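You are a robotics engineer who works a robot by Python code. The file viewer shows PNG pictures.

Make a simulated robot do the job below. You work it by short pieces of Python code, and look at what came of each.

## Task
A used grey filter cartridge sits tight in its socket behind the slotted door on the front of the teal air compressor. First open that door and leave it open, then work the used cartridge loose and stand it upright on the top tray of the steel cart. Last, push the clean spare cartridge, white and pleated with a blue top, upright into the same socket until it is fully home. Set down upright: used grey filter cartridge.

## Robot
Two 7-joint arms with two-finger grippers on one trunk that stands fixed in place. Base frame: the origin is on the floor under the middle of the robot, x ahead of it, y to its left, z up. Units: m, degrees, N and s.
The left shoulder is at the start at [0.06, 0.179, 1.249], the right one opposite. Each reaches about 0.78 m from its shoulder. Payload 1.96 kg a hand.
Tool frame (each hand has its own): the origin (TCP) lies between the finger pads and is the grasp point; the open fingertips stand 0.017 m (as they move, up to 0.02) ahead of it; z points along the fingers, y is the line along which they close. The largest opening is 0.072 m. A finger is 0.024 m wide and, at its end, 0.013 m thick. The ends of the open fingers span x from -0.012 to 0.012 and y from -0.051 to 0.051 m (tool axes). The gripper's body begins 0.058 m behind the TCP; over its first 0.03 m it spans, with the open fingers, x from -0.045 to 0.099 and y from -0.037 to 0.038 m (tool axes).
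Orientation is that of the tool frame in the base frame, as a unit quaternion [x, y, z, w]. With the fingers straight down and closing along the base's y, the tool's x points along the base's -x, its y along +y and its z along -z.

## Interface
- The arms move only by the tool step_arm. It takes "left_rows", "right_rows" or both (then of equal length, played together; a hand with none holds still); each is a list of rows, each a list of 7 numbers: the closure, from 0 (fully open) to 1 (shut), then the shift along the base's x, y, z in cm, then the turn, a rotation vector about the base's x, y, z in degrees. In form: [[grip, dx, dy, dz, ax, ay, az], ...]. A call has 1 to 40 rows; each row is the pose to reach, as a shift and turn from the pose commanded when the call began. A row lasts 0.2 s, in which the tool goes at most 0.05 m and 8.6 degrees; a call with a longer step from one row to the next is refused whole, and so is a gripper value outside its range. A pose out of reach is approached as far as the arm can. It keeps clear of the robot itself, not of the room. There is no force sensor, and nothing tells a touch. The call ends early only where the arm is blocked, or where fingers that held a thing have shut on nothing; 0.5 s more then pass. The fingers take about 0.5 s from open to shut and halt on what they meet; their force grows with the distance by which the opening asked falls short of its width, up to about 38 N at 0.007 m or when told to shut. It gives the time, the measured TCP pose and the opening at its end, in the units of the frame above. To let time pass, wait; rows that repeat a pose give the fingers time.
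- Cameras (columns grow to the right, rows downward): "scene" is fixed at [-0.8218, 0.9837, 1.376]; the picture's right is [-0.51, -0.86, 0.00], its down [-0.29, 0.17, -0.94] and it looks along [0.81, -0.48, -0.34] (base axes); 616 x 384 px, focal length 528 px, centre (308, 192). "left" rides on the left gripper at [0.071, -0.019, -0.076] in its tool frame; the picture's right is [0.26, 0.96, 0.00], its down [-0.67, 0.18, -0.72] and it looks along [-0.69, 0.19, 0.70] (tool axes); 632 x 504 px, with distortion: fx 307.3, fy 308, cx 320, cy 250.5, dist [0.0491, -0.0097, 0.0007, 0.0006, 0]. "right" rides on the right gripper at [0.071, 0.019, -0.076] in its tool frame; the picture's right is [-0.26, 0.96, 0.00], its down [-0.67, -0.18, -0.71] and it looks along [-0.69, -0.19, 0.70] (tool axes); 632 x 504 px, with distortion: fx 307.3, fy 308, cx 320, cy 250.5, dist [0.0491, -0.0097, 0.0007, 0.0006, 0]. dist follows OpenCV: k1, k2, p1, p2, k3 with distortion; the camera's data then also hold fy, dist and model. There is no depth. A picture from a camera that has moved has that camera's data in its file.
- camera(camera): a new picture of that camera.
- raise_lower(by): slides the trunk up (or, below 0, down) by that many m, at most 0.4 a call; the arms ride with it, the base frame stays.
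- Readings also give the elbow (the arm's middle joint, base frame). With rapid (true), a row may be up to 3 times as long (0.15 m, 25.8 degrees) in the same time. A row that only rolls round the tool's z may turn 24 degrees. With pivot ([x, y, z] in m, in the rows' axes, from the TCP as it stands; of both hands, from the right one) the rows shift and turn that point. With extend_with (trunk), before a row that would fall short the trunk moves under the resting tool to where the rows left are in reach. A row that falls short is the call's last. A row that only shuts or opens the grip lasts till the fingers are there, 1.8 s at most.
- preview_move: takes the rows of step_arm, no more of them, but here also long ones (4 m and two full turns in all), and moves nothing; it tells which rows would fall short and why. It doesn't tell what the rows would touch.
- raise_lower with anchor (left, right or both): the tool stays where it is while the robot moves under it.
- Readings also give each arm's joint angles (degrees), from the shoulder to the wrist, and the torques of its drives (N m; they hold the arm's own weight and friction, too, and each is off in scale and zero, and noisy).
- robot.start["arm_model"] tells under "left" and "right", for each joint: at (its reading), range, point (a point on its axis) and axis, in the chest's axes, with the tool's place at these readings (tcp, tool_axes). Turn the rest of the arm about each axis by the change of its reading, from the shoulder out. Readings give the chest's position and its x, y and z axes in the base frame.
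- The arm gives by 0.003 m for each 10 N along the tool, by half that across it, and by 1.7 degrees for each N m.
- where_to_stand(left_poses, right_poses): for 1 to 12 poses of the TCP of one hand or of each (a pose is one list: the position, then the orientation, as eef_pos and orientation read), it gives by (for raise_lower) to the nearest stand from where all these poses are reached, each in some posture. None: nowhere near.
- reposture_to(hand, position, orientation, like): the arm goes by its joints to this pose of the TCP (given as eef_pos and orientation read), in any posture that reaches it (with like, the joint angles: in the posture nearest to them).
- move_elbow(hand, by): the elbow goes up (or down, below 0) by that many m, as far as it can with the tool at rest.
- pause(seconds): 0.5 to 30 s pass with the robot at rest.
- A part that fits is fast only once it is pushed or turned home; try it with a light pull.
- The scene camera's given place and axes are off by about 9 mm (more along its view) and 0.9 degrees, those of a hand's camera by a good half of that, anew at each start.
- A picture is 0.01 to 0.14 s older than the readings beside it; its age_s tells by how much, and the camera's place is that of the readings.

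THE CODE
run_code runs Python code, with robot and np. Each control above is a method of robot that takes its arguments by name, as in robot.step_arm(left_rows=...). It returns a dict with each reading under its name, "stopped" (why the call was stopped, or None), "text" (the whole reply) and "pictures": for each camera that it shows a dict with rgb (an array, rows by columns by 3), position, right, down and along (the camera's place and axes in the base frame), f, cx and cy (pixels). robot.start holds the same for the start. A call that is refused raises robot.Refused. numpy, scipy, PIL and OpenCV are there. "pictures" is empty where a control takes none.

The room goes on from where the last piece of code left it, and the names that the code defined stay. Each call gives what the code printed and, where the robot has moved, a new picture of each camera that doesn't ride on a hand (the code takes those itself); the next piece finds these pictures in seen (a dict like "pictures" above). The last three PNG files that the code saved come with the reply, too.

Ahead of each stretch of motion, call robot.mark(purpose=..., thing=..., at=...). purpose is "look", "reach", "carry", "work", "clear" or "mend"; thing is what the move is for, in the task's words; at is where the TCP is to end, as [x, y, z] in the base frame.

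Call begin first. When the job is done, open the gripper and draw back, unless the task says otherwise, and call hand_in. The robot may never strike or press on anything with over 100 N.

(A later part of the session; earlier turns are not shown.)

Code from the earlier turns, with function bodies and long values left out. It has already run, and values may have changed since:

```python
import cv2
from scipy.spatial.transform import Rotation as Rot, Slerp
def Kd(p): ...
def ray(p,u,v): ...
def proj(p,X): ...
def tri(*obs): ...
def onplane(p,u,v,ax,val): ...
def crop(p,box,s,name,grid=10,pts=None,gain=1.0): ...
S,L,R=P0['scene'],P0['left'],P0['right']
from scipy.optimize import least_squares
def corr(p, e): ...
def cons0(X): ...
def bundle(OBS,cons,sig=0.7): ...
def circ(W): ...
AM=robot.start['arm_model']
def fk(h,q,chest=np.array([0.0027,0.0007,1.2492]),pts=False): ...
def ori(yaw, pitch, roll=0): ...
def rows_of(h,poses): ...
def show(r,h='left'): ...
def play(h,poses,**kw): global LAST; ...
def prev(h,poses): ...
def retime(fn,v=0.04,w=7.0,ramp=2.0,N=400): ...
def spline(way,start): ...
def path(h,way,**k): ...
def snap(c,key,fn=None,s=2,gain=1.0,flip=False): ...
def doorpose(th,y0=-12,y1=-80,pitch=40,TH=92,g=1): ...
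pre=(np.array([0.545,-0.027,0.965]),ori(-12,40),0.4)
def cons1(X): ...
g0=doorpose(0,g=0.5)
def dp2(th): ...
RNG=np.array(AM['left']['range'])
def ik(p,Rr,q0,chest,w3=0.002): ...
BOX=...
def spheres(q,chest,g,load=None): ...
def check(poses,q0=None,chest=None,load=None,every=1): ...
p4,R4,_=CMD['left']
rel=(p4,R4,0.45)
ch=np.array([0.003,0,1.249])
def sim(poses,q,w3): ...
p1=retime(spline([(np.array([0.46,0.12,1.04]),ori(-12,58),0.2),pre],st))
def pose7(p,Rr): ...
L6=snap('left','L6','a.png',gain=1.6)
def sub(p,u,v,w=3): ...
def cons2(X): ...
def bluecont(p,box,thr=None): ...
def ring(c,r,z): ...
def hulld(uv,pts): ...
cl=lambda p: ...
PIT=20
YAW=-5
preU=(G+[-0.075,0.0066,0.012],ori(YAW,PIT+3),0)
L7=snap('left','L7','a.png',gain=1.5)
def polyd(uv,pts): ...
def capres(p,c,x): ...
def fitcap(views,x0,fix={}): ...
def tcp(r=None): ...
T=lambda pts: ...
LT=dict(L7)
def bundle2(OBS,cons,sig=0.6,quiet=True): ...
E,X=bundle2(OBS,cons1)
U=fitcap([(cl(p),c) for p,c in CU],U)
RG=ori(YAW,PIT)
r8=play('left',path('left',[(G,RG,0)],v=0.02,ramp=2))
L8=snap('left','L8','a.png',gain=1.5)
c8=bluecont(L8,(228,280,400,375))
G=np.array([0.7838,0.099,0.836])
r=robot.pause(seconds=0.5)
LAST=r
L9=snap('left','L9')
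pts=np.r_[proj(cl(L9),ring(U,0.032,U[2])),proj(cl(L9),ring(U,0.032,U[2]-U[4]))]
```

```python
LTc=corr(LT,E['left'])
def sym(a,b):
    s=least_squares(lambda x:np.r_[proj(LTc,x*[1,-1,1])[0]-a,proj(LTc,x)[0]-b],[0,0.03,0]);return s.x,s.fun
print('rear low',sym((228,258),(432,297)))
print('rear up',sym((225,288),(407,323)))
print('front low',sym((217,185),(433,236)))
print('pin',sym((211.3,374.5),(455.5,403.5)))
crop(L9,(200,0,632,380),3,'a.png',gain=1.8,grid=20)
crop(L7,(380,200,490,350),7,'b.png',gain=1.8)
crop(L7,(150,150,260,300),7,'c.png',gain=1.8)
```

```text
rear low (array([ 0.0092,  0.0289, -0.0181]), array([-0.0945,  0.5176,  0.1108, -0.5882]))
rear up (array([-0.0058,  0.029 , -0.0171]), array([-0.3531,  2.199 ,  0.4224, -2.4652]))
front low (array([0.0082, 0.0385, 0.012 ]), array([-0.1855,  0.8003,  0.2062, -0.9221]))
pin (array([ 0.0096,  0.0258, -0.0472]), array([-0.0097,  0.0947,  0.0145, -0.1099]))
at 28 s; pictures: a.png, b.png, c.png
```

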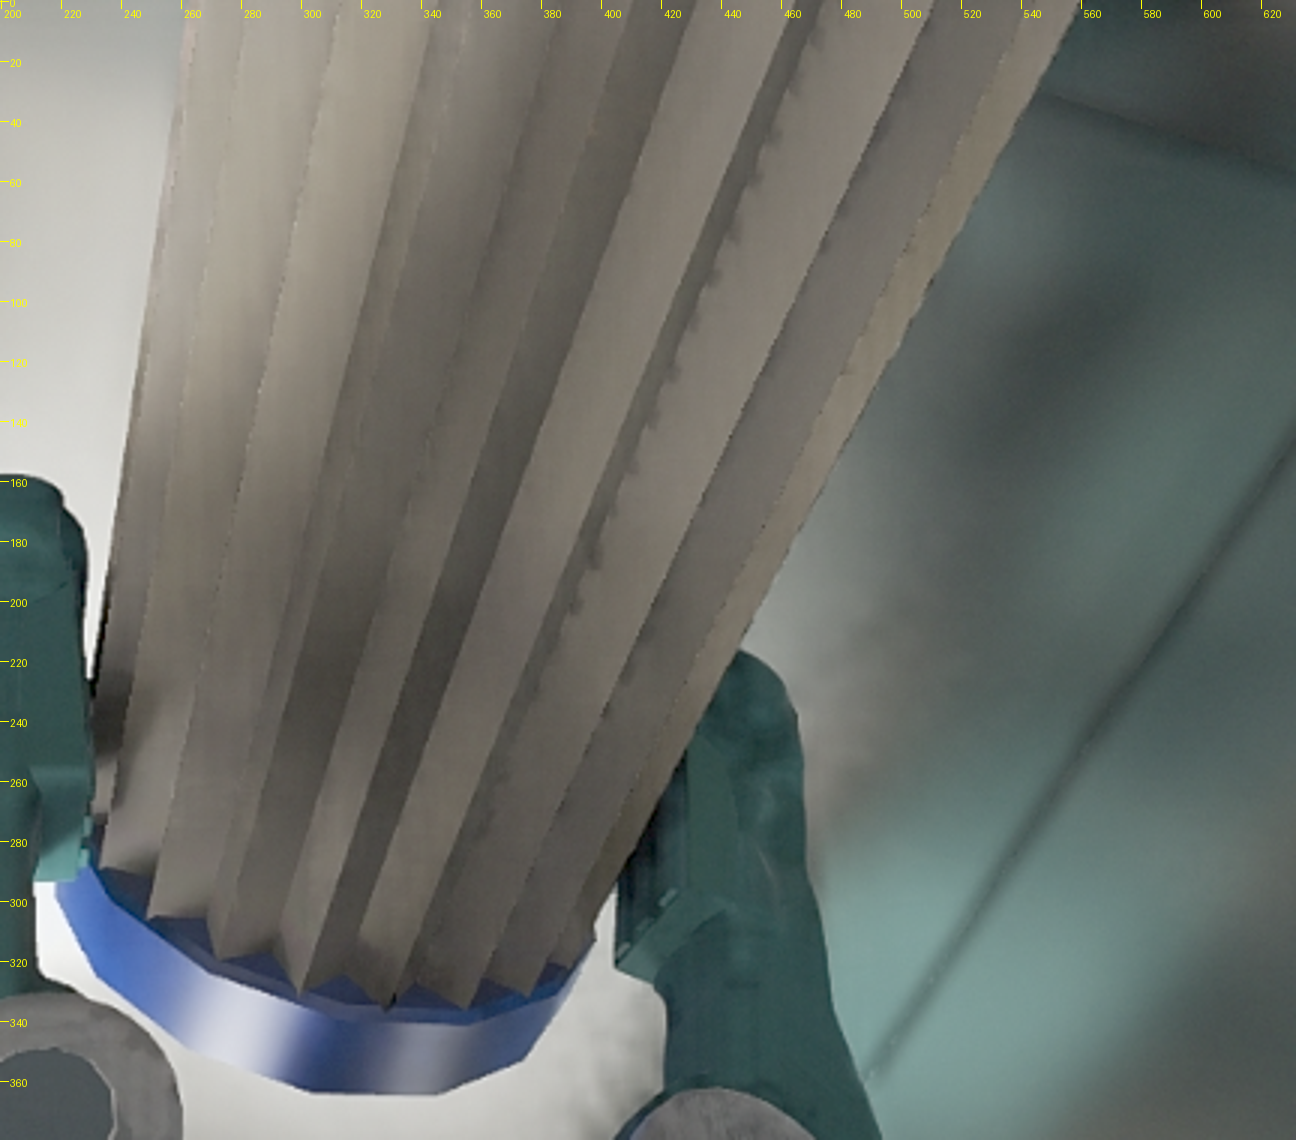

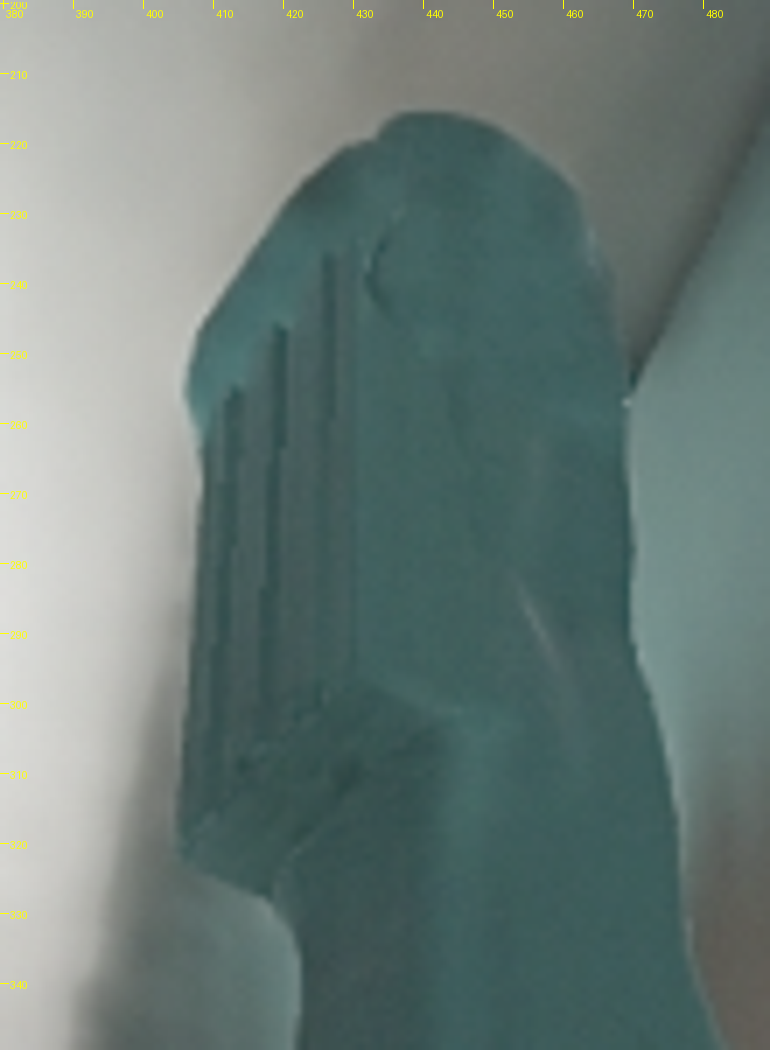

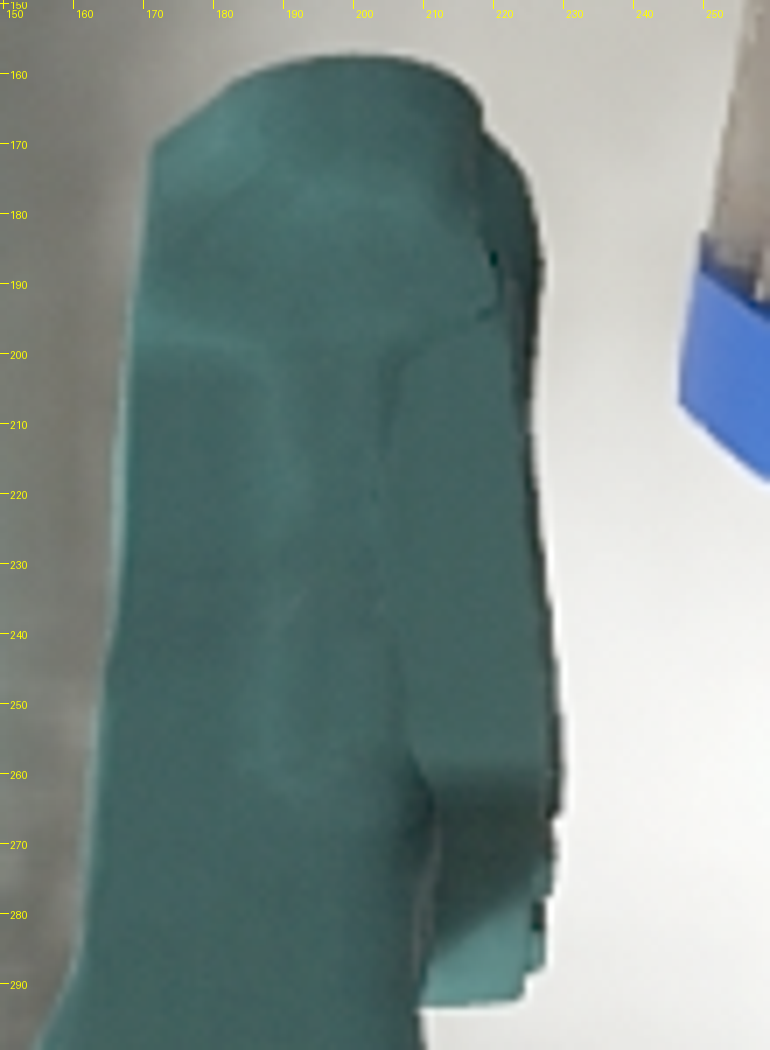

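```python
def vedge(obs):
    A=[];b=[]
    for p,u,v in obs:
        o,r=ray(cl(p),u,v);n=np.array([-r[1],r[0]]);n/=np.linalg.norm(n);A.append(n);b.append(n@o[:2])
    A=np.array(A);b=np.array(b);x=np.linalg.lstsq(A,b,rcond=None)[0];return x,np.round((A@x-b)*1000,1)
print(vedge([(L6,416,173),(L6,372,410),(L7,557,77),(L7,471,254),(L9,631,144),(L9,492,355)]))
print(vedge([(L6,195,122),(L7,103,20),(L7,103,400),(L9,22,0),(L9,62,400)]))
def cyl_res(p,x,sil,top,low,rp,rc=0.0318,hc=0.0108):
    c=x[:3];Rr=Rot.from_rotvec([x[3],x[4],0]);a=Rr.apply([0,0,1]);r=[]
    for u,v in sil:
        o,d=ray(p,u,v);n=np.cross(d,a);n/=np.linalg.norm(n)
        dist=np.linalg.norm(np.cross(c-o,a))
        r.append((abs(n@(c-o))-rp)/dist*307)
    if len(top): r+=list(polyd(proj(p,c+Rr.apply(ring([0,0],rc,0))),np.array(top,float)))
    if len(low): r+=list(polyd(proj(p,c+Rr.apply(ring([0,0],rc,-hc))),np.array(low,float)))
    return np.array(r)
def fitcyl(p,c0,sil,top,low,rp=0.0308):
    s=least_squares(lambda x:cyl_res(p,x,sil,top,low,rp),np.r_[c0[:3],0,0],x_scale=[.001]*3+[.01]*2)
    print('top',s.x[:3],'tilt x,y',np.degrees(s.x[3:]),'rms',np.sqrt(np.mean(s.fun**2)),'bottom',s.x[:3]+Rot.from_rotvec([s.x[3],s.x[4],0]).apply([0,0,-0.117]));return s.x
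sil9=[(262,0),(255,50),(246.5,110),(238.5,165),(232,212),(558.5,0),(526,60),(497,110),(469,170),(446,214),(398,305)]
top9=[(218,298),(232,325),(262,349),(303,364),(345,364.5),(374.5,352.5)]
low9=[(236,301),(270,324),(315,339),(357,341),(384,332)]
fitcyl(cl(L9),U,sil9,top9,low9)
sil7=[(281,0),(271,55),(260,120),(251,180),(435,5),(413,60),(389,135),(366,210)]
fitcyl(cl(L7),U,sil7,[(247,206),(257,217),(277,227.5),(302,235.5),(327,239),(347,238.7),(359,234.5)],[(260,195),(281,205),(307,213),(332,217),(352,218)])
```

```text
(array([0.8822, 0.2645]), array([ 0.7, -0.4, -0.3, -0.5,  0.5, -0. ]))
(array([ 0.8769, -0.0636]), array([ 1.3, -1.3, -1.6, -0.2,  1.8]))
top [0.7869 0.0951 0.8581] tilt x,y [0.5825 4.8054] rms 0.9268424355937919 bottom [0.7771 0.0963 0.7415]
top [0.7772 0.099  0.8548] tilt x,y [0.0492 2.2571] rms 0.6563718146285329 bottom [0.7726 0.0991 0.7378]
at 28 s; pictures: none, as the robot has not moved
```

```python
pG,RGm=tcp()
robot.mark(purpose='work',thing='used grey filter cartridge',at=list(G+[0,0,0.045]))
G2=G+[-0.002,0,0]
pp=[(G2+[0,0,0.012*k/10],ori(YAW+6*np.sin(2*np.pi*k/10),PIT),1) for k in range(1,11)]
check(pp,every=2)
play('left',pp)
L10=snap('left','L10','a.png',gain=1.5)
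```

```text
0 [0.782 0.099 0.837] [ -7  75   2  48  25 -15 -24] e0.0 clr 0.019 cam-low
2 [0.782 0.099 0.84 ] [-10  75  -3  48  34 -15 -27] e0.0 clr 0.021 cam-low
4 [0.782 0.099 0.842] [ -3  74   8  49  12 -14 -19] e0.0 clr 0.024 cam-low
6 [0.782 0.099 0.844] [  4  75  19  49 -10 -12 -11] e0.0 clr 0.014 upper-door
8 [0.782 0.099 0.847] [  1  74  14  50  -3 -13 -12] e0.0 clr 0.025 upper-door
9 [0.782 0.099 0.848] [ -4  73   6  50  11 -14 -16] e0.0 clr 0.030 cam-low
t 30.8 stopped None pos [0.7801 0.0992 0.8465] err mm [-1.7  0.2 -1.5] rot err [-0.01 -0.02 -0.19] w 0.0701
  q [-3.3, 72.1, 7.0, 52.2, 10.4, -14.7, -16.3] tau [-1.13, -19.02, 0.28, -6.97, -0.18, -1.33, -0.07] elbow [0.327, 0.1601, 1.0597] chest [0.0029, -0.0007, 1.0081]
at 31 s; pictures: scene, a.png
```

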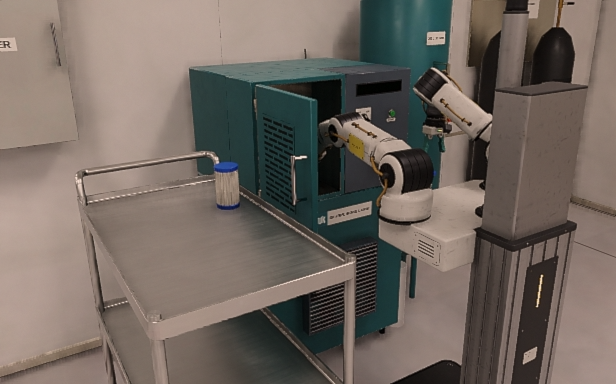

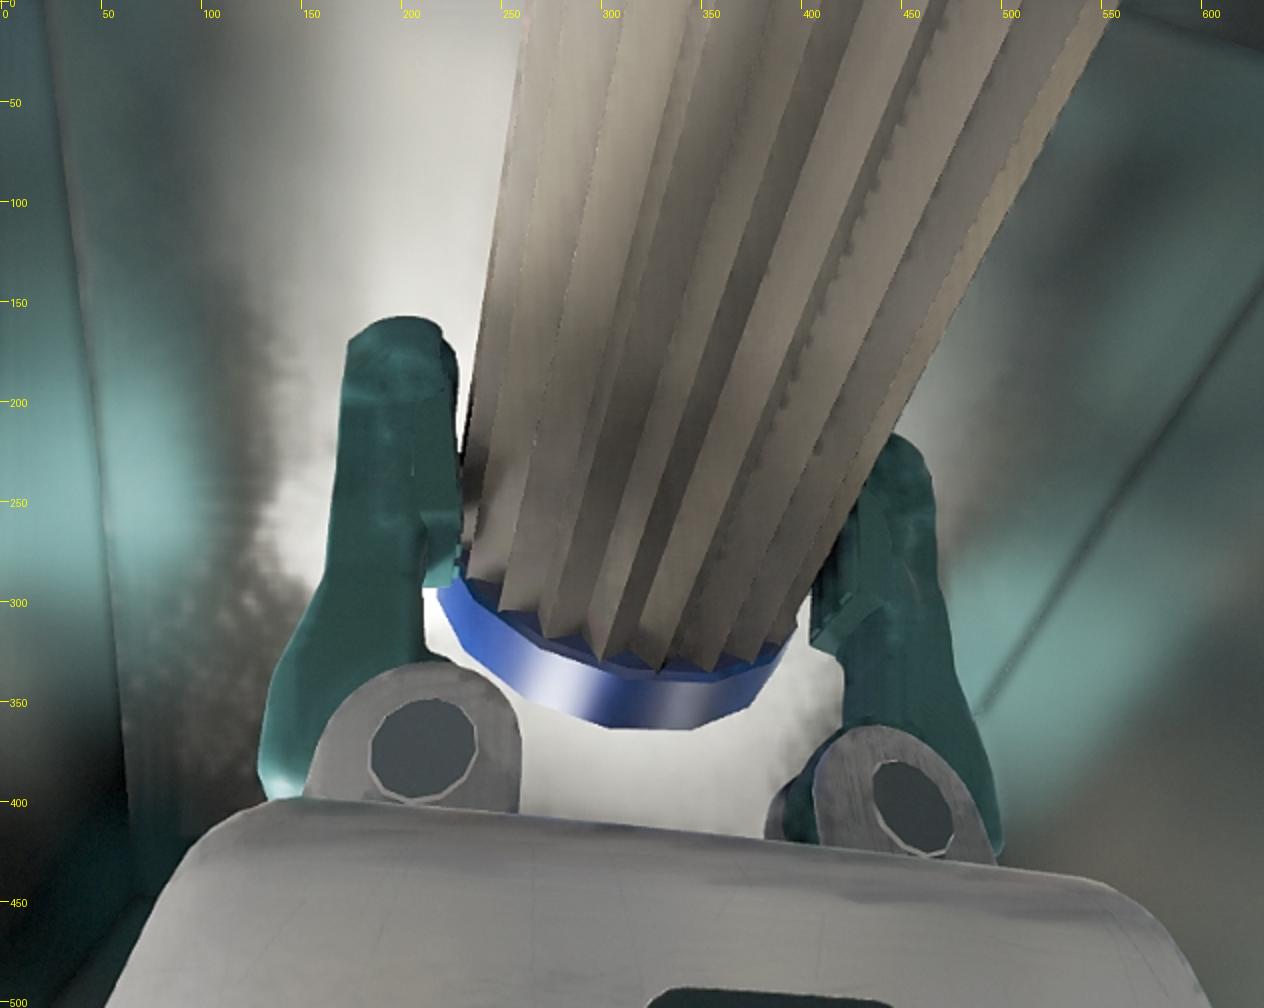

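```python
dn=ori(0,PIT).inv().apply([0,0,-1]);fw=ori(0,PIT).inv().apply([1,0,0])
LOAD=[(dn*s+fw*0.002,0.034,'cart') for s in (0,0.03,0.065)]+[(dn*0.092+fw*(0.002+0.027*np.cos(a))+np.array([0,0.027*np.sin(a),0]),0.006,'cartb') for a in np.arange(8)*np.pi/4]
BOX['socket']=([0.741,0.059,0.7],[0.821,0.139,0.754]);BOX['low']=([0.677,-0.33,0.1],[1.2,0.28,0.737])
az=lambda p:np.degrees(np.arctan2(p[1]-0.179,p[0]-0.06))
def wp(p,pit=PIT,g=1,yaw=None): return (np.array(p,float),ori(az(p) if yaw is None else yaw,pit),g)
PL=np.array([0.43,0.625,0.952])
way=[wp([0.781,0.099,0.878],yaw=YAW),wp([0.70,0.108,0.915]),wp([0.60,0.125,1.04]),wp([0.565,0.155,1.22]),wp([0.548,0.235,1.295]),wp([0.525,0.36,1.295]),wp([0.465,0.56,1.17]),wp(PL+[0,0,0.05]),wp(PL+[0,0,0.015])]
pp=path('left',way,v=0.042,w=7)
print(len(pp))
q=check(pp,load=LOAD);prev('left',pp)
```

```text
31
0 [0.782 0.099 0.859] [ -3  72   8  51  13 -13 -19] e0.0 clr 0.006 cart-socket
1 [0.775 0.1   0.887] [  0  66  12  57  17 -14 -27] e0.0 clr 0.030 upper-door
2 [0.737 0.104 0.901] [  7  56  20  75  13 -21 -29] e0.0 clr 0.005 upper-door
3 [0.699 0.108 0.916] [ 16  50  30  89  14 -26 -34] e0.0 clr -0.013 upper-door
4 [0.668 0.112 0.942] [ 24  44  38  99  17 -28 -40] e0.0 clr -0.022 elbow-door
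5 [0.64  0.116 0.972] [ 33  38  47 106  22 -28 -45] e0.0 clr -0.021 elbow-door
6 [0.617 0.12  1.005] [ 42  32  57 111  29 -27 -50] e0.0 clr -0.006 elbow-door
7 [0.599 0.125 1.042] [ 50  25  64 114  36 -23 -53] e0.0 clr 0.020 fore-door
8 [0.589 0.13  1.081] [ 60  19  73 113  47 -17 -60] e0.0 clr 0.039 fore-door
9 [0.581 0.135 1.121] [ 70  10  80 111  64  -9 -72] e0.0 clr 0.062 fore-door
10 [0.575 0.141 1.161] [ 78  -6  78 107  60   7 -55] e0.0 clr 0.066 fing-door
11 [0.569 0.149 1.2  ] [ 73 -11  68 103  48  15 -40] e0.0 clr 0.069 fing-door
12 [0.562 0.164 1.238] [ 71 -13  63  98  41  22 -32] e0.0 clr 0.062 cartb-door
13 [0.556 0.188 1.269] [ 72 -13  60  92  34  27 -25] e0.0 clr 0.041 cartb-door
14 [0.551 0.222 1.292] [ 74 -12  59  88  29  30 -20] e0.0 clr 0.037 cartb-door
15 [0.543 0.261 1.295] [ 75 -11  55  87  26  30 -18] e0.0 clr 0.038 cart-door
16 [0.536 0.302 1.295] [ 76  -9  53  87  22  30 -15] e0.0 clr 0.039 cartb-door
17 [0.529 0.342 1.295] [ 76  -7  51  86  16  29 -11] e0.0 clr 0.049 cartb-door
18 [0.52  0.382 1.293] [77 -4 49 85 10 28 -7] e0.0 clr 0.061 cam-door
19 [0.51  0.42  1.282] [78 -2 47 86  6 26 -5] e0.0 clr 0.066 cam-door
20 [0.5   0.455 1.264] [78  0 45 88  2 23 -2] e0.0 clr 0.076 cam-door
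21 [0.491 0.488 1.242] [77  2 42 90 -2 19  1] e0.0 clr 0.092 cam-door
22 [0.481 0.518 1.216] [76  4 39 92 -9 15  7] e0.0 clr 0.109 fore-door
23 [0.471 0.546 1.188] [ 75   7  35  95 -20  10  17] e0.0 clr 0.102 fore-door
24 [0.461 0.57  1.156] [ 68   9  26  97 -36   5  33] e0.0 clr 0.096 fore-door
25 [0.45  0.59  1.122] [  83   14   41  100 -102    7   95] e0.0 clr 0.085 cartb-spare
26 [0.441 0.607 1.086] [  87   20   46  102 -130   12  119] e0.0 clr 0.063 cam-spare
27 [0.434 0.619 1.047] [  87   25   45  104 -145   17  131] e0.0 clr 0.048 cam-spare
28 [0.43  0.625 1.007] [  86   30   43  106 -155   23  138] e0.0 clr 0.047 cam-spare
29 [0.43  0.625 0.977] [  83   33   39  107 -161   26  144] e0.0 clr 0.024 cart-tray
30 [0.43  0.625 0.967] [  85   36   41  107 -162   28  143] e0.0 clr 0.014 cart-tray
every row is in reach
at 31 s; pictures: scene
```

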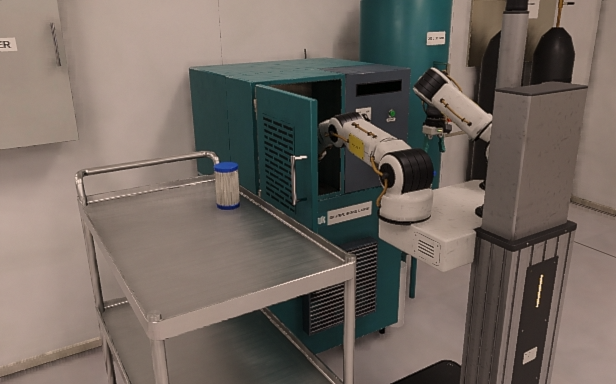

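```python
import time
m_=AM['left'];AX=np.array(m_['axis']);AX/=np.linalg.norm(AX,axis=1)[:,None];PT=np.array(m_['point']);AT=np.array(m_['at']);TC=np.array(m_['tcp']);TA=np.array(m_['tool_axes']).T
def fkj(q,chest):
    Rm=np.eye(3);t=np.zeros(3);A=np.zeros((7,3));Pn=np.zeros((7,3));d=np.radians(q-AT)
    for i in range(7):
        A[i]=Rm@AX[i];Pn[i]=Rm@PT[i]+t
        Ri=cv2.Rodrigues(AX[i]*d[i])[0];t=t+Rm@(PT[i]-Ri@PT[i]);Rm=Rm@Ri
    p=Rm@TC+t
    return p+chest,Rm@TA,np.r_[np.cross(A,p-Pn).T,A.T],Pn+chest
def track(poses,q,chest,w,k,qn,n=2,all=False):
    q=np.array(q,float);out=[]
    for p,Rm in poses:
        for it in range(n):
            a,b,J,_=fkj(q,chest)
            e=np.r_[p-a,cv2.Rodrigues(Rm@b.T)[0][:,0]]/(n-it if all and it<n-1 else 1)
            Wt=np.array([1,1,1,.3,.3,.3])[:,None]*300;Jw=J*Wt
            dq=np.linalg.solve(Jw.T@Jw+np.diag(w+k),Jw.T@(e*Wt[:,0])-k*np.radians(q-qn))
            q=np.clip(q+np.degrees(dq),RNG[:,0],RNG[:,1])
        out.append(q)
    return np.array(out) if all else q
mm=lambda pp:[(np.array(p),Rr.as_matrix()) for p,Rr,g in pp]
ch2=np.array([0.003,0,1.009])
way5=[(p4+np.array([-0.006,0.055,0.045]),ori(-74,40),0.35),(np.array([0.41,0.40,1.06]),ori(-30,36),0.1),(np.array([0.48,0.395,1.19]),ori(3,28),0),(np.array([0.50,0.33,1.265]),ori(6,25),0),(np.array([0.515,0.225,1.26]),ori(0,27),0),(np.array([0.53,0.115,1.12]),ori(-6,45),0)]
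Q=[robot.start['left_joint angles'],[-11.7,57.7,17.2,104.2,28.1,-36.1,-28.8],[-16.2,68.7,11.7,79.6,35.2,-23.3,-35.8],[33.1,54.4,15.2,134.6,-64.1,-41.2,-16.6],[40.1,59.2,-8.8,103.5,-128.7,-66.4,11.4],[-4.0,20.9,4.8,123.8,17.2,-10.1,-16.4],[-2.7,20.8,6.2,123.7,19.1,-10.1,-18.7],[0.5,56.1,10.3,82.9,8.3,-26.2,-15.5],[-3.1,74.9,7.8,49.2,10.5,-14.7,-17.1]]
DATA=[(mm(p1),Q[0],Q[1],ch),(mm(retime(spline([g0],pre),v=0.03,ramp=1.5)),Q[1],Q[2],ch),(mm([doorpose(t) for t in np.linspace(0,55,13)]),Q[2],Q[3],ch),(mm([dp2(t) for t in np.linspace(55,91,10)]),Q[3],Q[4],ch),
 (mm(retime(spline(way5,rel),v=0.044,w=8)),Q[4],Q[5],ch),(mm(retime(spline([preU],(np.array([.53,.115,.88]),ori(-6,45),0)),v=.035,w=6)),Q[6],Q[7],ch2),(mm(retime(spline([(G,RG,0)],preU),v=.02)),Q[7],Q[8],ch2)]
qn0=np.array(Q[0])
def res(x):
    w=np.exp(x[:7]);k=np.exp(x[7:14]);qn=x[14:21]
    return np.r_[np.concatenate([(track(ps,a,c,w,k,qn)-b)[[0,2]] for ps,a,b,c in DATA]),x[:7]*0.7,(x[7:14]+4)*0.5,(qn-RNG.mean(1))/30]
t0=time.time();MODELS=[]
for seed in range(3):
    rg=np.random.default_rng(seed)
    s=least_squares(res,np.r_[rg.normal(0,.7,7),-4+rg.normal(0,1,7),RNG.mean(1)],x_scale=[1]*14+[20]*7,max_nfev=15)
    print(s.cost,np.round(s.fun[:14],1),np.round(np.exp(s.x[:14]),3),np.round(s.x[14:]),time.time()-t0);MODELS.append(s.x)
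```

```text
0.5546602445730004 [ 0.1 -0.1  0.2 -0.1 -0.2  0.1  0.   0.   0.1 -0.1  0.1  0.2 -0.2 -0.2] [0.895 1.105 1.723 0.995 1.207 0.694 0.848 0.011 0.018 0.023 0.018 0.013 0.038 0.011] [  4.  70.  13.  75.  -1. -24.  -5.] 5.468533039093018
0.5544811799733946 [ 0.1 -0.1  0.2 -0.1 -0.2  0.1  0.   0.   0.1 -0.1  0.1  0.2 -0.2 -0.2] [0.893 1.105 1.715 0.994 1.201 0.691 0.844 0.011 0.018 0.023 0.018 0.013 0.038 0.011] [  5.  70.  13.  75.  -1. -24.  -5.] 11.770539283752441
0.5546129490122986 [ 0.1 -0.1  0.2 -0.1 -0.2  0.1  0.   0.   0.1 -0.1  0.1  0.2 -0.2 -0.2] [0.893 1.099 1.706 1.    1.199 0.694 0.842 0.012 0.018 0.023 0.018 0.014 0.039 0.011] [  5.  70.  12.  75.  -1. -24.  -6.] 20.71408700942993
at 31 s; pictures: none, as the robot has not moved
```

```python
xm=MODELS[0];MW,MK,MQ=np.exp(xm[:7]),np.exp(xm[7:14]),xm[14:]
def check(poses,q0=None,chest=None,load=None,every=1):
    q=np.array(LAST['left_joint angles'] if q0 is None else q0,float); chest=np.array(LAST['chest position'] if chest is None else chest)
    for i,(p,Rr,g) in enumerate(poses):
        q=track([(np.array(p),Rr.as_matrix())],q,chest,MW,MK,MQ);e=np.linalg.norm(fkj(q,chest)[0]-p)*1000;best=[]
        for c,r,n in spheres(q,chest,0.03 if load else g,load):
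            for k,(lo,hi) in BOX.items():
                best.append((np.linalg.norm(np.maximum(0,np.maximum(np.array(lo)-c,c-hi)))-r,n,k))
        b=min(best);a=min(x for x in best if x[1] in('upper','elbow','fore','wrist'))
        if i%every==0 or i==len(poses)-1: print(i,np.round(p,3),np.round(q).astype(int),'e%.1f'%e,'clr %.3f %s-%s'%b,'| %.3f %s-%s'%a)
    return q
print('A');check(pp,load=LOAD)
print('B')
ppB1=path('left',[wp([0.781,0.099,0.88],yaw=YAW),wp([0.70,0.102,0.915]),wp([0.59,0.108,0.98]),wp([0.55,0.115,1.04])],v=0.04)
q=check(ppB1,load=LOAD)
PL=np.array([0.42,0.635,0.952])
wayB=[wp([0.535,0.24,1.297]),wp([0.51,0.37,1.295]),wp([0.45,0.57,1.17]),wp(PL+[0,0,0.05]),wp(PL+[0,0,0.015])]
ppB2=retime(spline(wayB,wp([0.55,0.115,1.28])),v=0.042)
q=check(ppB2,q,ch,load=LOAD)
```

```text
A
0 [0.782 0.099 0.859] [ -4  71   6  51  12 -13 -17] e0.0 clr 0.006 cart-socket | 0.042 upper-door
1 [0.775 0.1   0.887] [ -3  65   6  57  12 -13 -17] e0.0 clr 0.034 cart-socket | 0.040 upper-door
2 [0.737 0.104 0.901] [  0  55  10  75   7 -20 -15] e0.5 clr 0.026 upper-door | 0.026 upper-door
3 [0.699 0.108 0.916] [  3  46  12  89   5 -24 -13] e0.0 clr 0.026 upper-door | 0.026 upper-door
4 [0.668 0.112 0.942] [  4  38  12  99   5 -26 -12] e0.0 clr 0.032 elbow-door | 0.032 elbow-door
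5 [0.64  0.116 0.972] [  5  29  13 106   6 -25 -11] e0.0 clr 0.039 elbow-door | 0.039 elbow-door
6 [0.617 0.12  1.005] [  6  21  13 111   6 -22 -10] e0.0 clr 0.052 elbow-door | 0.052 elbow-door
7 [0.599 0.125 1.042] [  7  13  14 114   6 -17  -8] e0.0 clr 0.058 fore-door | 0.058 fore-door
8 [0.589 0.13  1.081] [  9   7  14 113   5 -10  -6] e0.0 clr 0.062 fore-door | 0.062 fore-door
9 [0.581 0.135 1.121] [ 10   2  15 111   2  -3  -3] e0.0 clr 0.062 cart-top | 0.064 wrist-door
10 [0.575 0.141 1.161] [ 10  -1  14 107   7   4  -6] e0.2 clr 0.062 fing-door | 0.070 wrist-door
11 [0.569 0.149 1.2  ] [ 11  -4  14 103   6  11  -6] e0.0 clr 0.065 fing-door | 0.082 wrist-door
12 [0.562 0.164 1.238] [13 -5 13 98  6 18 -5] e0.0 clr 0.062 cartb-door | 0.099 wrist-door
13 [0.556 0.188 1.269] [15 -5 12 92  5 23 -4] e0.0 clr 0.041 cartb-door | 0.115 wrist-door
14 [0.551 0.222 1.292] [17 -5 11 88  4 28 -3] e0.0 clr 0.037 cartb-door | 0.127 wrist-door
15 [0.543 0.261 1.295] [20 -6  9 87  3 28 -3] e0.0 clr 0.038 cart-door | 0.125 wrist-door
16 [0.536 0.302 1.295] [23 -5  8 87  3 28 -2] e0.0 clr 0.039 cartb-door | 0.124 wrist-door
17 [0.529 0.342 1.295] [26 -4  6 86  2 28 -1] e0.0 clr 0.049 cartb-door | 0.126 wrist-door
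18 [0.52  0.382 1.293] [29 -3  4 85  1 28 -1] e0.0 clr 0.061 cam-door | 0.132 wrist-door
19 [0.51  0.42  1.282] [31 -2  3 86  1 26 -1] e0.0 clr 0.066 cam-door | 0.135 wrist-door
20 [0.5   0.455 1.264] [34  0  1 88  1 23 -2] e0.0 clr 0.076 cam-door | 0.127 fore-door
21 [0.491 0.488 1.242] [36  1  0 90  2 19 -2] e0.0 clr 0.092 cam-door | 0.117 fore-door
22 [0.481 0.518 1.216] [38  3 -1 92  2 14 -2] e0.0 clr 0.107 fore-door | 0.107 fore-door
23 [0.471 0.546 1.188] [40  6 -2 95  3 10 -2] e0.0 clr 0.098 fore-door | 0.098 fore-door
24 [0.461 0.57  1.156] [43  8 -2 97  4  4 -4] e0.0 clr 0.091 fore-door | 0.091 fore-door
25 [0.45  0.59  1.122] [ 48  11   2 100   6  -1  -7] e0.0 clr 0.085 cartb-spare | 0.089 fore-door
26 [0.441 0.607 1.086] [ 53  15   5 102   6  -7  -7] e0.0 clr 0.063 cam-spare | 0.088 fore-door
27 [0.434 0.619 1.047] [ 55  19   6 104   4 -13  -6] e0.0 clr 0.048 cam-spare | 0.090 fore-door
28 [0.43  0.625 1.007] [ 56  24   6 106   3 -19  -5] e0.0 clr 0.047 cam-spare | 0.071 wrist-spare
29 [0.43  0.625 0.977] [ 56  27   6 107   3 -24  -5] e0.0 clr 0.024 cart-tray | 0.057 wrist-spare
30 [0.43  0.625 0.967] [ 56  29   6 107   2 -25  -5] e0.0 clr 0.014 cart-tray | 0.053 wrist-spare
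B
0 [0.782 0.099 0.857] [ -4  72   6  51  12 -13 -17] e0.0 clr 0.004 cart-socket | 0.041 upper-door
1 [0.78  0.099 0.884] [ -4  67   5  55  13 -12 -17] e0.0 clr 0.031 cart-socket | 0.042 upper-door
2 [0.748 0.1   0.9  ] [ -1  58   9  70   9 -18 -16] e0.4 clr 0.030 upper-door | 0.030 upper-door
3 [0.714 0.101 0.91 ] [  1  50  11  83   6 -23 -14] e0.1 clr 0.025 upper-door | 0.025 upper-door
4 [0.681 0.103 0.924] [  3  42  12  94   5 -26 -13] e0.0 clr 0.031 elbow-door | 0.031 elbow-door
5 [0.649 0.104 0.94 ] [  4  35  13 104   5 -28 -11] e0.0 clr 0.035 elbow-door | 0.035 elbow-door
6 [0.617 0.106 0.958] [  5  27  14 112   4 -29 -10] e0.0 clr 0.041 elbow-door | 0.041 elbow-door
7 [0.589 0.108 0.981] [  6  20  15 119   4 -28  -8] e0.0 clr 0.055 elbow-door | 0.055 elbow-door
8 [0.567 0.111 1.009] [  7  12  15 123   3 -24  -6] e0.0 clr 0.062 fore-door | 0.062 fore-door
9 [0.554 0.114 1.032] [  8   6  16 125   2 -21  -3] e0.0 clr 0.064 fore-door | 0.064 fore-door
10 [0.55  0.115 1.04 ] [  8   4  16 125   1 -19  -2] e0.0 clr 0.066 fore-door | 0.066 fore-door
0 [0.549 0.125 1.282] [  9   4  15 126   1 -19  -2] e0.0 clr 0.098 cartb-top | 0.153 wrist-door
1 [0.546 0.155 1.288] [ 11   2  14 127   1 -18  -1] e0.0 clr 0.079 cartb-door | 0.144 wrist-door
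2 [0.541 0.195 1.294] [ 15   0  13 127   0 -17   0] e0.0 clr 0.051 cartb-door | 0.136 wrist-door
3 [0.536 0.235 1.297] [ 18  -1  11 128  -1 -17   1] e0.0 clr 0.041 cartb-door | 0.129 wrist-door
4 [0.529 0.275 1.297] [ 21  -1   9 128  -1 -17   1] e0.0 clr 0.040 cart-door | 0.126 wrist-door
5 [0.522 0.315 1.296] [ 24   0   7 127  -1 -17   1] e0.0 clr 0.040 cartb-door | 0.126 wrist-door
6 [0.514 0.354 1.295] [ 27   1   6 126   0 -17   0] e0.0 clr 0.057 cartb-door | 0.128 wrist-door
7 [0.504 0.394 1.292] [ 30   3   4 125  -1 -17   0] e0.0 clr 0.063 cam-door | 0.134 wrist-door
8 [0.494 0.431 1.28 ] [ 33   6   2 123  -1 -19   0] e0.0 clr 0.070 cam-door | 0.138 wrist-door
9 [0.484 0.466 1.262] [ 35  10   1 122  -1 -22   1] e0.0 clr 0.082 cam-door | 0.139 wrist-door
10 [0.475 0.499 1.24 ] [ 38  15   0 120  -1 -25   1] e0.0 clr 0.099 cam-door | 0.134 wrist-door
11 [0.465 0.529 1.215] [ 40  20  -1 118  -1 -29   1] e0.0 clr 0.120 cam-door | 0.129 wrist-door
12 [0.455 0.556 1.187] [ 42  26  -2 116  -1 -32   1] e0.0 clr 0.122 cartb-spare | 0.128 wrist-door
13 [0.446 0.58  1.155] [ 44  33  -3 113  -1 -36   2] e0.0 clr 0.104 cartb-spare | 0.131 wrist-door
14 [0.437 0.6   1.121] [ 46  40  -3 110  -1 -39   2] e0.0 clr 0.092 cam-spare | 0.133 fore-door
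15 [0.429 0.617 1.085] [ 47  47  -3 106  -1 -42   3] e0.0 clr 0.070 cam-spare | 0.127 wrist-spare
16 [0.423 0.629 1.047] [ 48  54  -4 101   0 -45   3] e0.0 clr 0.058 cam-spare | 0.103 wrist-spare
17 [0.42  0.635 1.007] [ 49  62  -4  96   0 -48   3] e0.0 clr 0.054 cart-tray | 0.081 wrist-spare
18 [0.42  0.635 0.977] [ 49  67  -3  92   0 -49   3] e0.0 clr 0.024 cart-tray | 0.068 wrist-spare
19 [0.42  0.635 0.967] [ 49  69  -3  91   0 -50   3] e0.0 clr 0.014 cart-tray | 0.065 wrist-spare
at 31 s; pictures: none, as the robot has not moved
```

```python
way=[wp([0.782,0.099,0.884],yaw=YAW),wp([0.70,0.092,0.92]),wp([0.60,0.105,1.04]),wp([0.565,0.145,1.22]),wp([0.548,0.235,1.298]),wp([0.525,0.36,1.298]),wp([0.455,0.57,1.17]),wp(PL+[0,0,0.06]),wp(PL+[0,0,0.016])]
pp=path('left',way,v=0.042,w=7,ramp=3)
q=check(pp,load=LOAD,every=3);r=prev('left',pp)
robot.mark(purpose='carry',thing='used grey filter cartridge',at=list(PL))
play('left',pp)
L11=snap('left','L11','a.png',gain=1.2)
S11=snap('scene','S11');crop(S11,(120,140,260,250),8,'b.png',gain=1.3)
```

```text
0 [0.782 0.099 0.855] [ -4  72   6  51  11 -13 -17] e0.0 clr 0.002 cart-socket | 0.041 upper-door
3 [0.721 0.093 0.911] [  0  51  11  80   6 -21 -14] e0.2 clr 0.028 upper-door | 0.028 upper-door
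6 [0.627 0.098 0.99 ] [  3  25  13 109   7 -23 -11] e0.0 clr 0.052 elbow-door | 0.052 elbow-door
9 [0.584 0.115 1.106] [  8   4  15 112   3  -6  -4] e0.0 clr 0.064 cart-top | 0.075 wrist-door
12 [0.564 0.147 1.225] [11 -5 14 99  6 15 -5] e0.0 clr 0.077 cart-door | 0.098 wrist-door
15 [0.547 0.241 1.298] [19 -5 10 87  3 29 -3] e0.0 clr 0.042 cartb-door | 0.130 wrist-door
18 [0.524 0.364 1.298] [27 -3  5 85  1 29 -1] e0.0 clr 0.063 cam-door | 0.132 wrist-door
21 [0.491 0.476 1.256] [35  0  0 88  1 21 -2] e0.0 clr 0.087 cam-door | 0.125 fore-door
24 [0.457 0.565 1.176] [42  7 -2 96  3  8 -3] e0.0 clr 0.100 fore-door | 0.100 fore-door
27 [0.426 0.624 1.07 ] [ 56  17   6 103   6  -9  -7] e0.0 clr 0.064 cam-spare | 0.096 fore-door
30 [0.42  0.635 0.975] [ 58  28   7 106   3 -24  -6] e0.0 clr 0.022 cart-tray | 0.067 wrist-spare
31 [0.42  0.635 0.968] [ 58  29   7 106   3 -25  -5] e0.0 clr 0.015 cart-tray | 0.065 wrist-spare
every row is in reach
t 37.8 stopped None pos [0.419  0.6339 0.9662] err mm [-1.  -1.1 -1.8] rot err [ 0.17 -0.19 -0.12] w 0.0697
  q [61.9, 28.5, 11.6, 107.6, 4.2, -26.0, -8.9] tau [0.2, -12.87, 0.36, -6.03, -0.26, -1.36, 0.02] elbow [0.1435, 0.3154, 1.2314] chest [0.0022, 0.0005, 1.0102]
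at 38 s; pictures: scene, a.png, b.png
```

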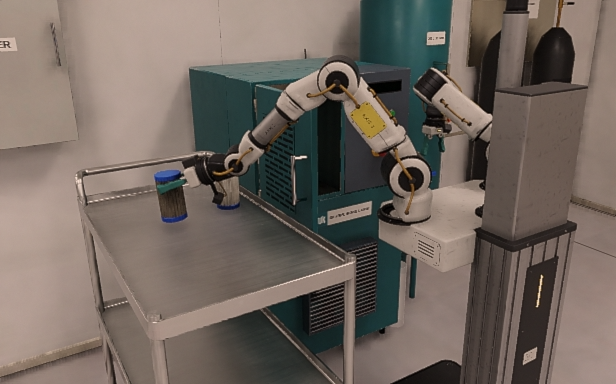

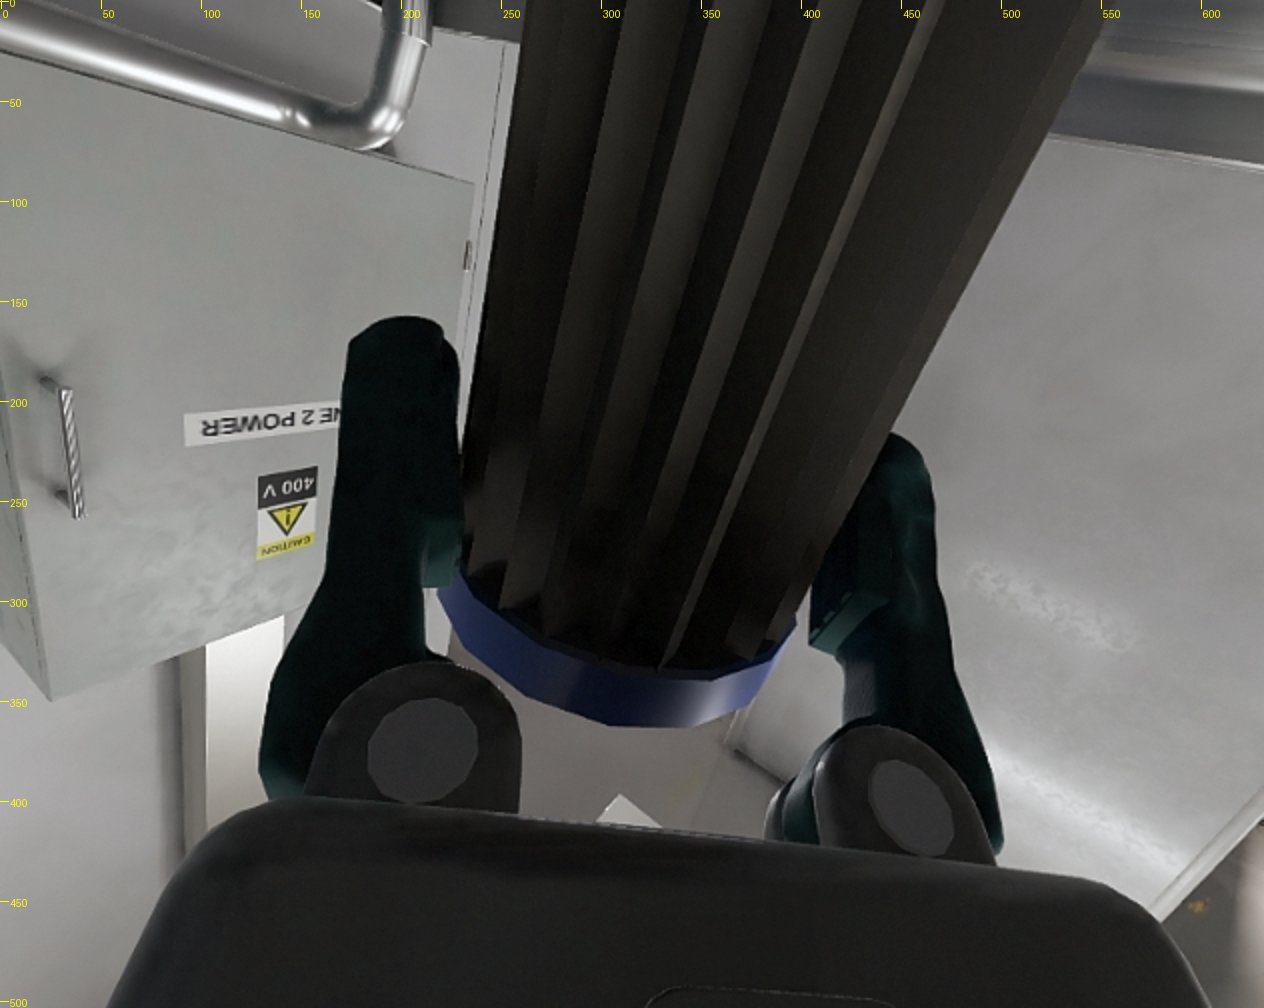

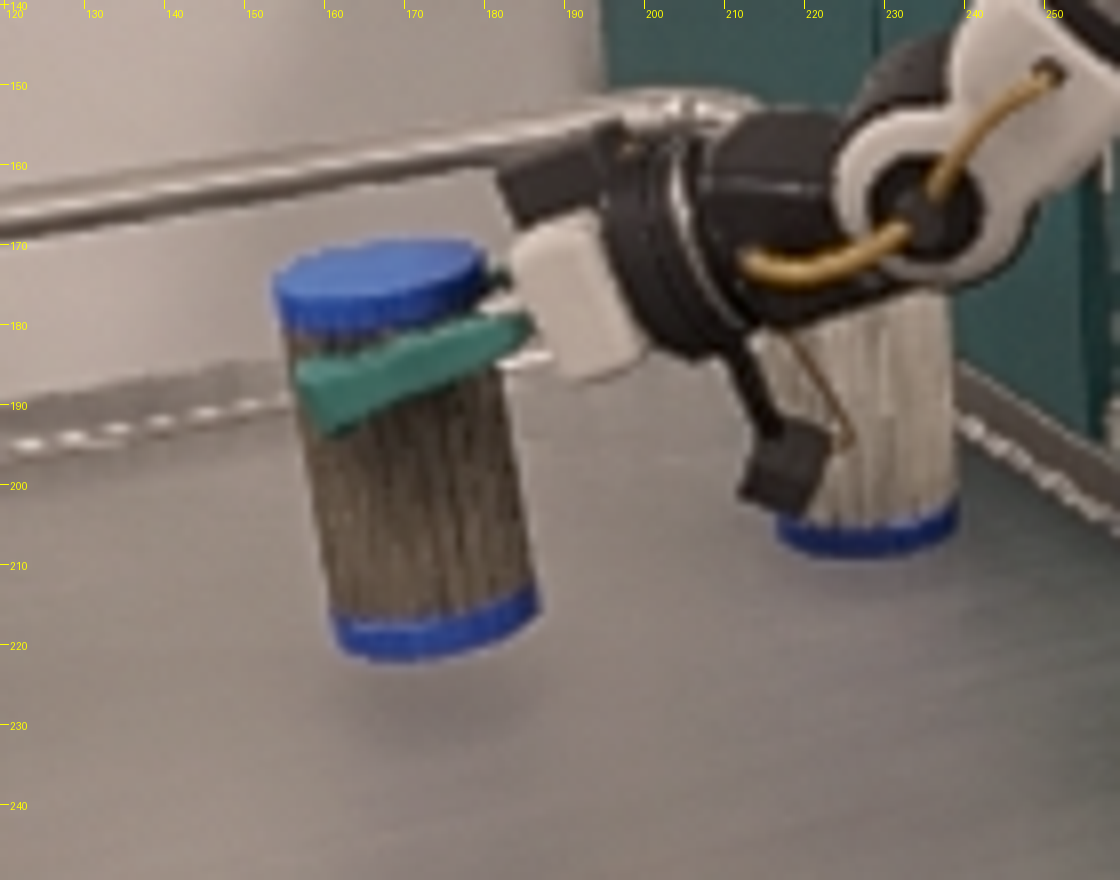

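```python
p11,R11=tcp()
def capres3(p,c,top,Rr,r,z0,z1,inner):
    hi=proj(p,top+Rr.apply(ring([0,0],r,z0)));lo=proj(p,top+Rr.apply(ring([0,0],r,z1)))
    a=hulld(np.r_[lo,hi],c);b=polyd(lo if inner=='lo' else hi,c)
    return np.where((a<0)&(b<-a),-b,a)
ct=bluecont(S11,(148,165,184,186));cb=bluecont(S11,(156,207,192,227))
st_=bluecont(S,(208,155,245,178));sb_=bluecont(S,(210,198,244,214))
lt_=bluecont(L,(335,149,420,225))
lb_=np.array([(341.3,140),(343,128),(349,118),(357,112),(368,108.5),(379,110),(387,115),(393,124)],float)
top11=[(218,298),(232,325),(262,348.5),(303,363),(345,363.5),(374.5,352)]
sil11=[(261,0),(238,165),(553,12),(524,67),(447,212),(398,305)]
def f(x):
    Ru=Rot.from_rotvec([x[3],x[4],0]);H=x[5];sp=x[6:9];I=Rot.identity();r=0.0319
    Sx=corr(S,E['scene']+np.r_[x[9:12],0,0,0])
    return np.r_[capres3(Sx,ct,x[:3],Ru,r+x[12],0,-.011,'lo'),capres3(Sx,cb,x[:3],Ru,r+x[12],-H+.011,-H,'hi'),
                 capres3(Sx,st_,sp,I,r+x[12],0,-.011,'lo'),capres3(Sx,sb_,sp,I,r+x[12],-H+.011,-H,'hi'),
                 capres3(cl(L),lt_,sp,I,r,0,-.011,'lo')*.7,3*capres3(cl(L),lb_,sp,I,r,-H+.011,-H,'hi'),
                 cyl_res(cl(L11),x[:5],sil11,top11,low9,x[13],rc=0.0324),x[9:12]/0.003]
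s=least_squares(f,np.r_[p11+[0,0,.02],0,0,.117,.477,.458,.97,0,0,0,0,.031],x_scale=0.001,loss='soft_l1',f_scale=.5);x=s.x
Ru=Rot.from_rotvec([x[3],x[4],0]);Ry=Rot.from_euler('z',az(PL),degrees=True)
print(x,np.sqrt(np.mean(s.fun**2)))
print('top rel (fwd,left,up)',Ry.inv().apply(x[:3]-p11),'tilt (roll,pitch)',np.degrees(Ry.inv().apply([x[3],x[4],0])),'bottom',x[:3]+Ru.apply([0,0,-x[5]]),'tray',x[8]-x[5])
XF=x
```

```text
[ 0.4241  0.6395  0.9906 -0.0548  0.0538  0.1203  0.4786  0.4584  0.9687  0.0008  0.002  -0.0159 -0.0008  0.032 ] 0.546984338466733
top rel (fwd,left,up) [ 0.0075 -0.0005  0.0244] tilt (roll,pitch) [0.4748 4.3719 0.    ] bottom [0.4176 0.6329 0.8706] tray 0.8483256946773939
at 38 s; pictures: none, as the robot has not moved
```

```python
BOX['tray']=([-0.01,0.368,0.8],[0.73,0.82,0.85])
PLd=np.array([PL[0],PL[1],0.9445]);RP=ori(az(PL),15.9)
robot.mark(purpose='carry',thing='used grey filter cartridge',at=list(PLd))
play('left',path('left',[(PLd+[0,0,0.008],RP,1),(PLd,RP,1)],v=0.008,w=3,ramp=1.5))
L12=snap('left','L12')
S12=snap('scene','S12');crop(S12,(120,140,260,250),8,'b.png',gain=1.3)
```

```text
t 39.8 stopped None pos [0.4195 0.6351 0.944 ] err mm [-0.5  0.1 -0.5] rot err [-0.1  -0.15 -0.13] w 0.0697
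  q [62.2, 33.0, 11.8, 108.6, 2.1, -35.3, -7.7] tau [-1.01, -13.84, 0.73, -6.02, -0.2, -1.36, -0.03] elbow [0.1497, 0.3267, 1.2175] chest [0.0022, 0.0005, 1.0102]
at 40 s; pictures: scene, b.png
```

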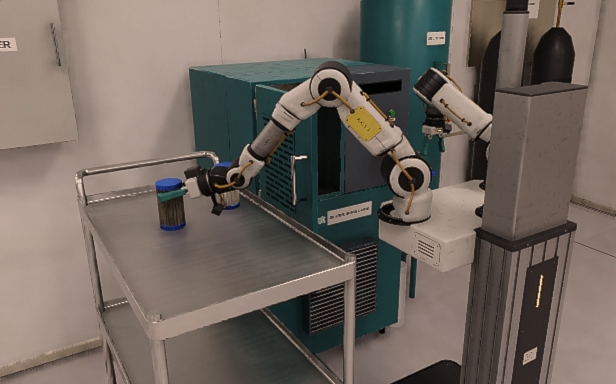

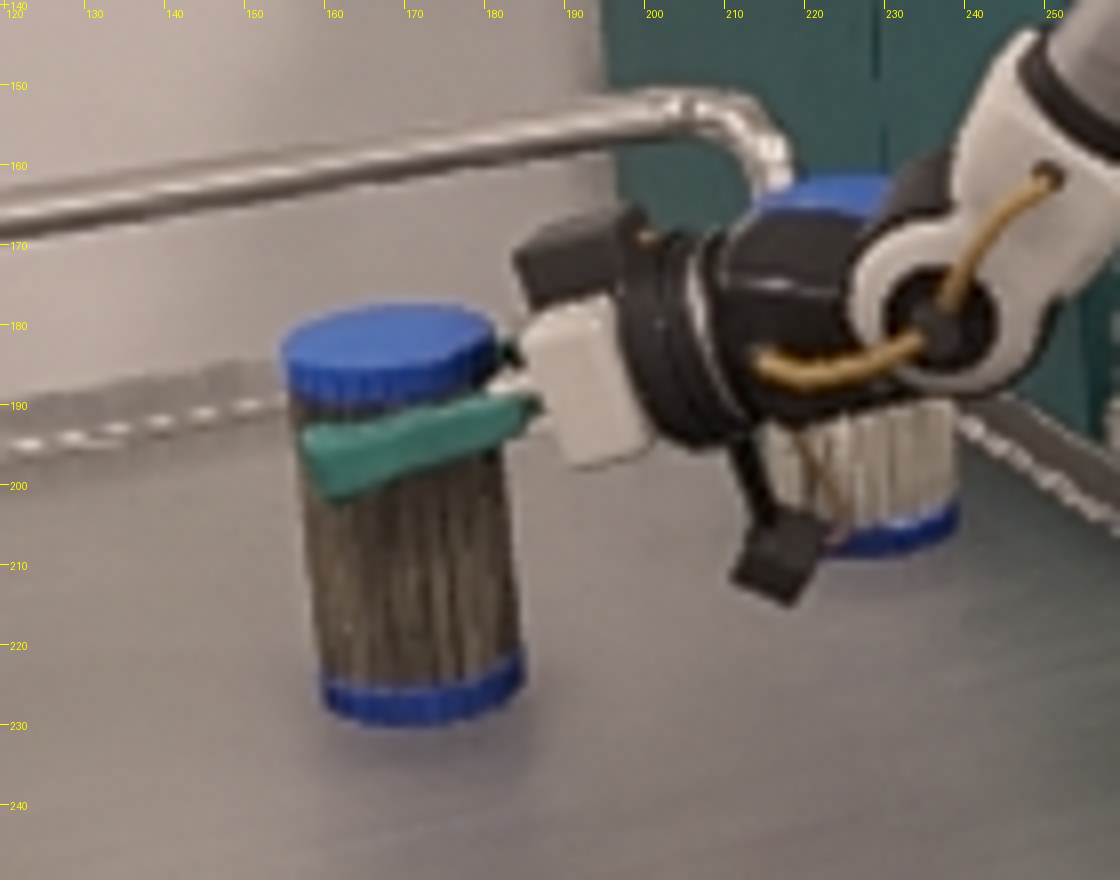

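```python
PLd=PLd+[0,0,-0.003]
play('left',[(PLd,RP,1)])
```

```text
t 40.2 stopped None pos [0.4195 0.6349 0.9437] err mm [-0.5 -0.1  2.2] rot err [ 0.09 -0.49  0.08] w 0.0697
  q [62.1, 33.3, 11.8, 108.6, 2.1, -35.9, -7.7] tau [-1.35, -10.76, 0.81, -3.48, -0.14, -0.29, -0.15] elbow [0.1495, 0.3311, 1.2177] chest [0.0019, 0.0002, 1.0103]
at 40 s; pictures: scene
```

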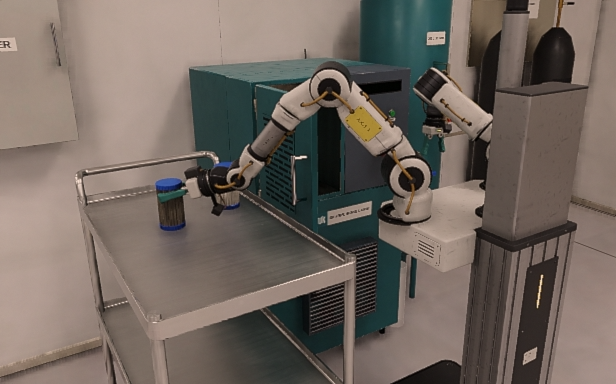

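```python
robot.mark(purpose='clear',thing='used grey filter cartridge',at=list(PLd))
PLd=PLd+[0,0,0.002]
play('left',[(PLd,RP,0)]*3)
BOX['used']=([0.394,0.61,0.85],[0.452,0.668,0.969]);BOX['spare']=([0.448,0.428,0.85],[0.508,0.488,0.969])
SPc=np.array([0.478,0.458,0.9687]);YS=6
u=lambda y:np.array([np.cos(np.radians(y)),np.sin(np.radians(y)),0])
preS=(np.r_[SPc[:2],0.95]-0.08*u(YS),ori(YS,PIT+2),0)
pp=path('left',[(PLd-0.055*u(az(PL))+[0,0,0.004],ori(az(PL)-2,17),0),(np.array([0.378,0.515,0.957]),ori(27,22),0),preS],v=0.03,w=7,ramp=2.5)
q=check(pp+[(np.r_[SPc[:2],0.944]-0.005*u(YS),ori(YS,PIT),0)]);r=prev('left',pp)
```

```text
t 40.9 stopped None pos [0.4184 0.6354 0.9447] err mm [-1.6  0.4  1.2] rot err [0.12 0.06 0.23] w 0.0718
  q [61.7, 33.2, 11.5, 108.5, 2.6, -35.6, -8.3] tau [-1.17, -12.74, 0.77, -4.91, -0.26, -1.26, -0.11] elbow [0.1523, 0.3331, 1.2154] chest [0.0021, 0.0005, 1.0101]
0 [0.415 0.631 0.944] [ 62  33  11 109   2 -36  -8] e0.0 clr -0.011 fing-used | 0.019 wrist-used
1 [0.403 0.619 0.945] [ 62  30  11 114   0 -37  -6] e0.0 clr -0.001 fing-used | 0.037 wrist-used
2 [0.387 0.596 0.947] [ 63  26  12 121  -2 -39  -4] e0.0 clr 0.012 cam-tray | 0.064 wrist-used
3 [0.382 0.569 0.951] [ 65  21  13 126 -10 -38   1] e0.0 clr 0.019 cam-tray | 0.086 wrist-tray
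4 [0.38  0.548 0.954] [ 69  18  14 129 -24 -36   9] e0.0 clr 0.026 cam-tray | 0.092 wrist-tray
5 [0.378 0.529 0.956] [ 72  15  16 130 -38 -36  18] e0.0 clr 0.029 fing-spare | 0.096 wrist-tray
6 [0.378 0.508 0.957] [ 74  14  16 132 -49 -39  25] e0.0 clr 0.032 fing-spare | 0.097 wrist-rim
7 [0.383 0.486 0.956] [ 74  14  16 133 -58 -42  29] e0.0 clr 0.024 cam-rim | 0.089 wrist-handle
8 [0.39  0.466 0.953] [ 74  14  16 133 -65 -45  31] e0.0 clr 0.016 cam-rim | 0.078 wrist-handle
9 [0.396 0.454 0.951] [ 73  15  16 132 -69 -47  32] e0.0 clr 0.011 cam-rim | 0.071 wrist-handle
10 [0.398 0.45  0.95 ] [ 72  15  16 132 -70 -47  32] e0.0 clr 0.010 cam-rim | 0.069 wrist-handle
11 [0.473 0.457 0.944] [ 64  25  18 120 -61 -41  28] e0.2 clr -0.003 fing-spare | 0.022 wrist-spare
every row is in reach
at 41 s; pictures: scene
```

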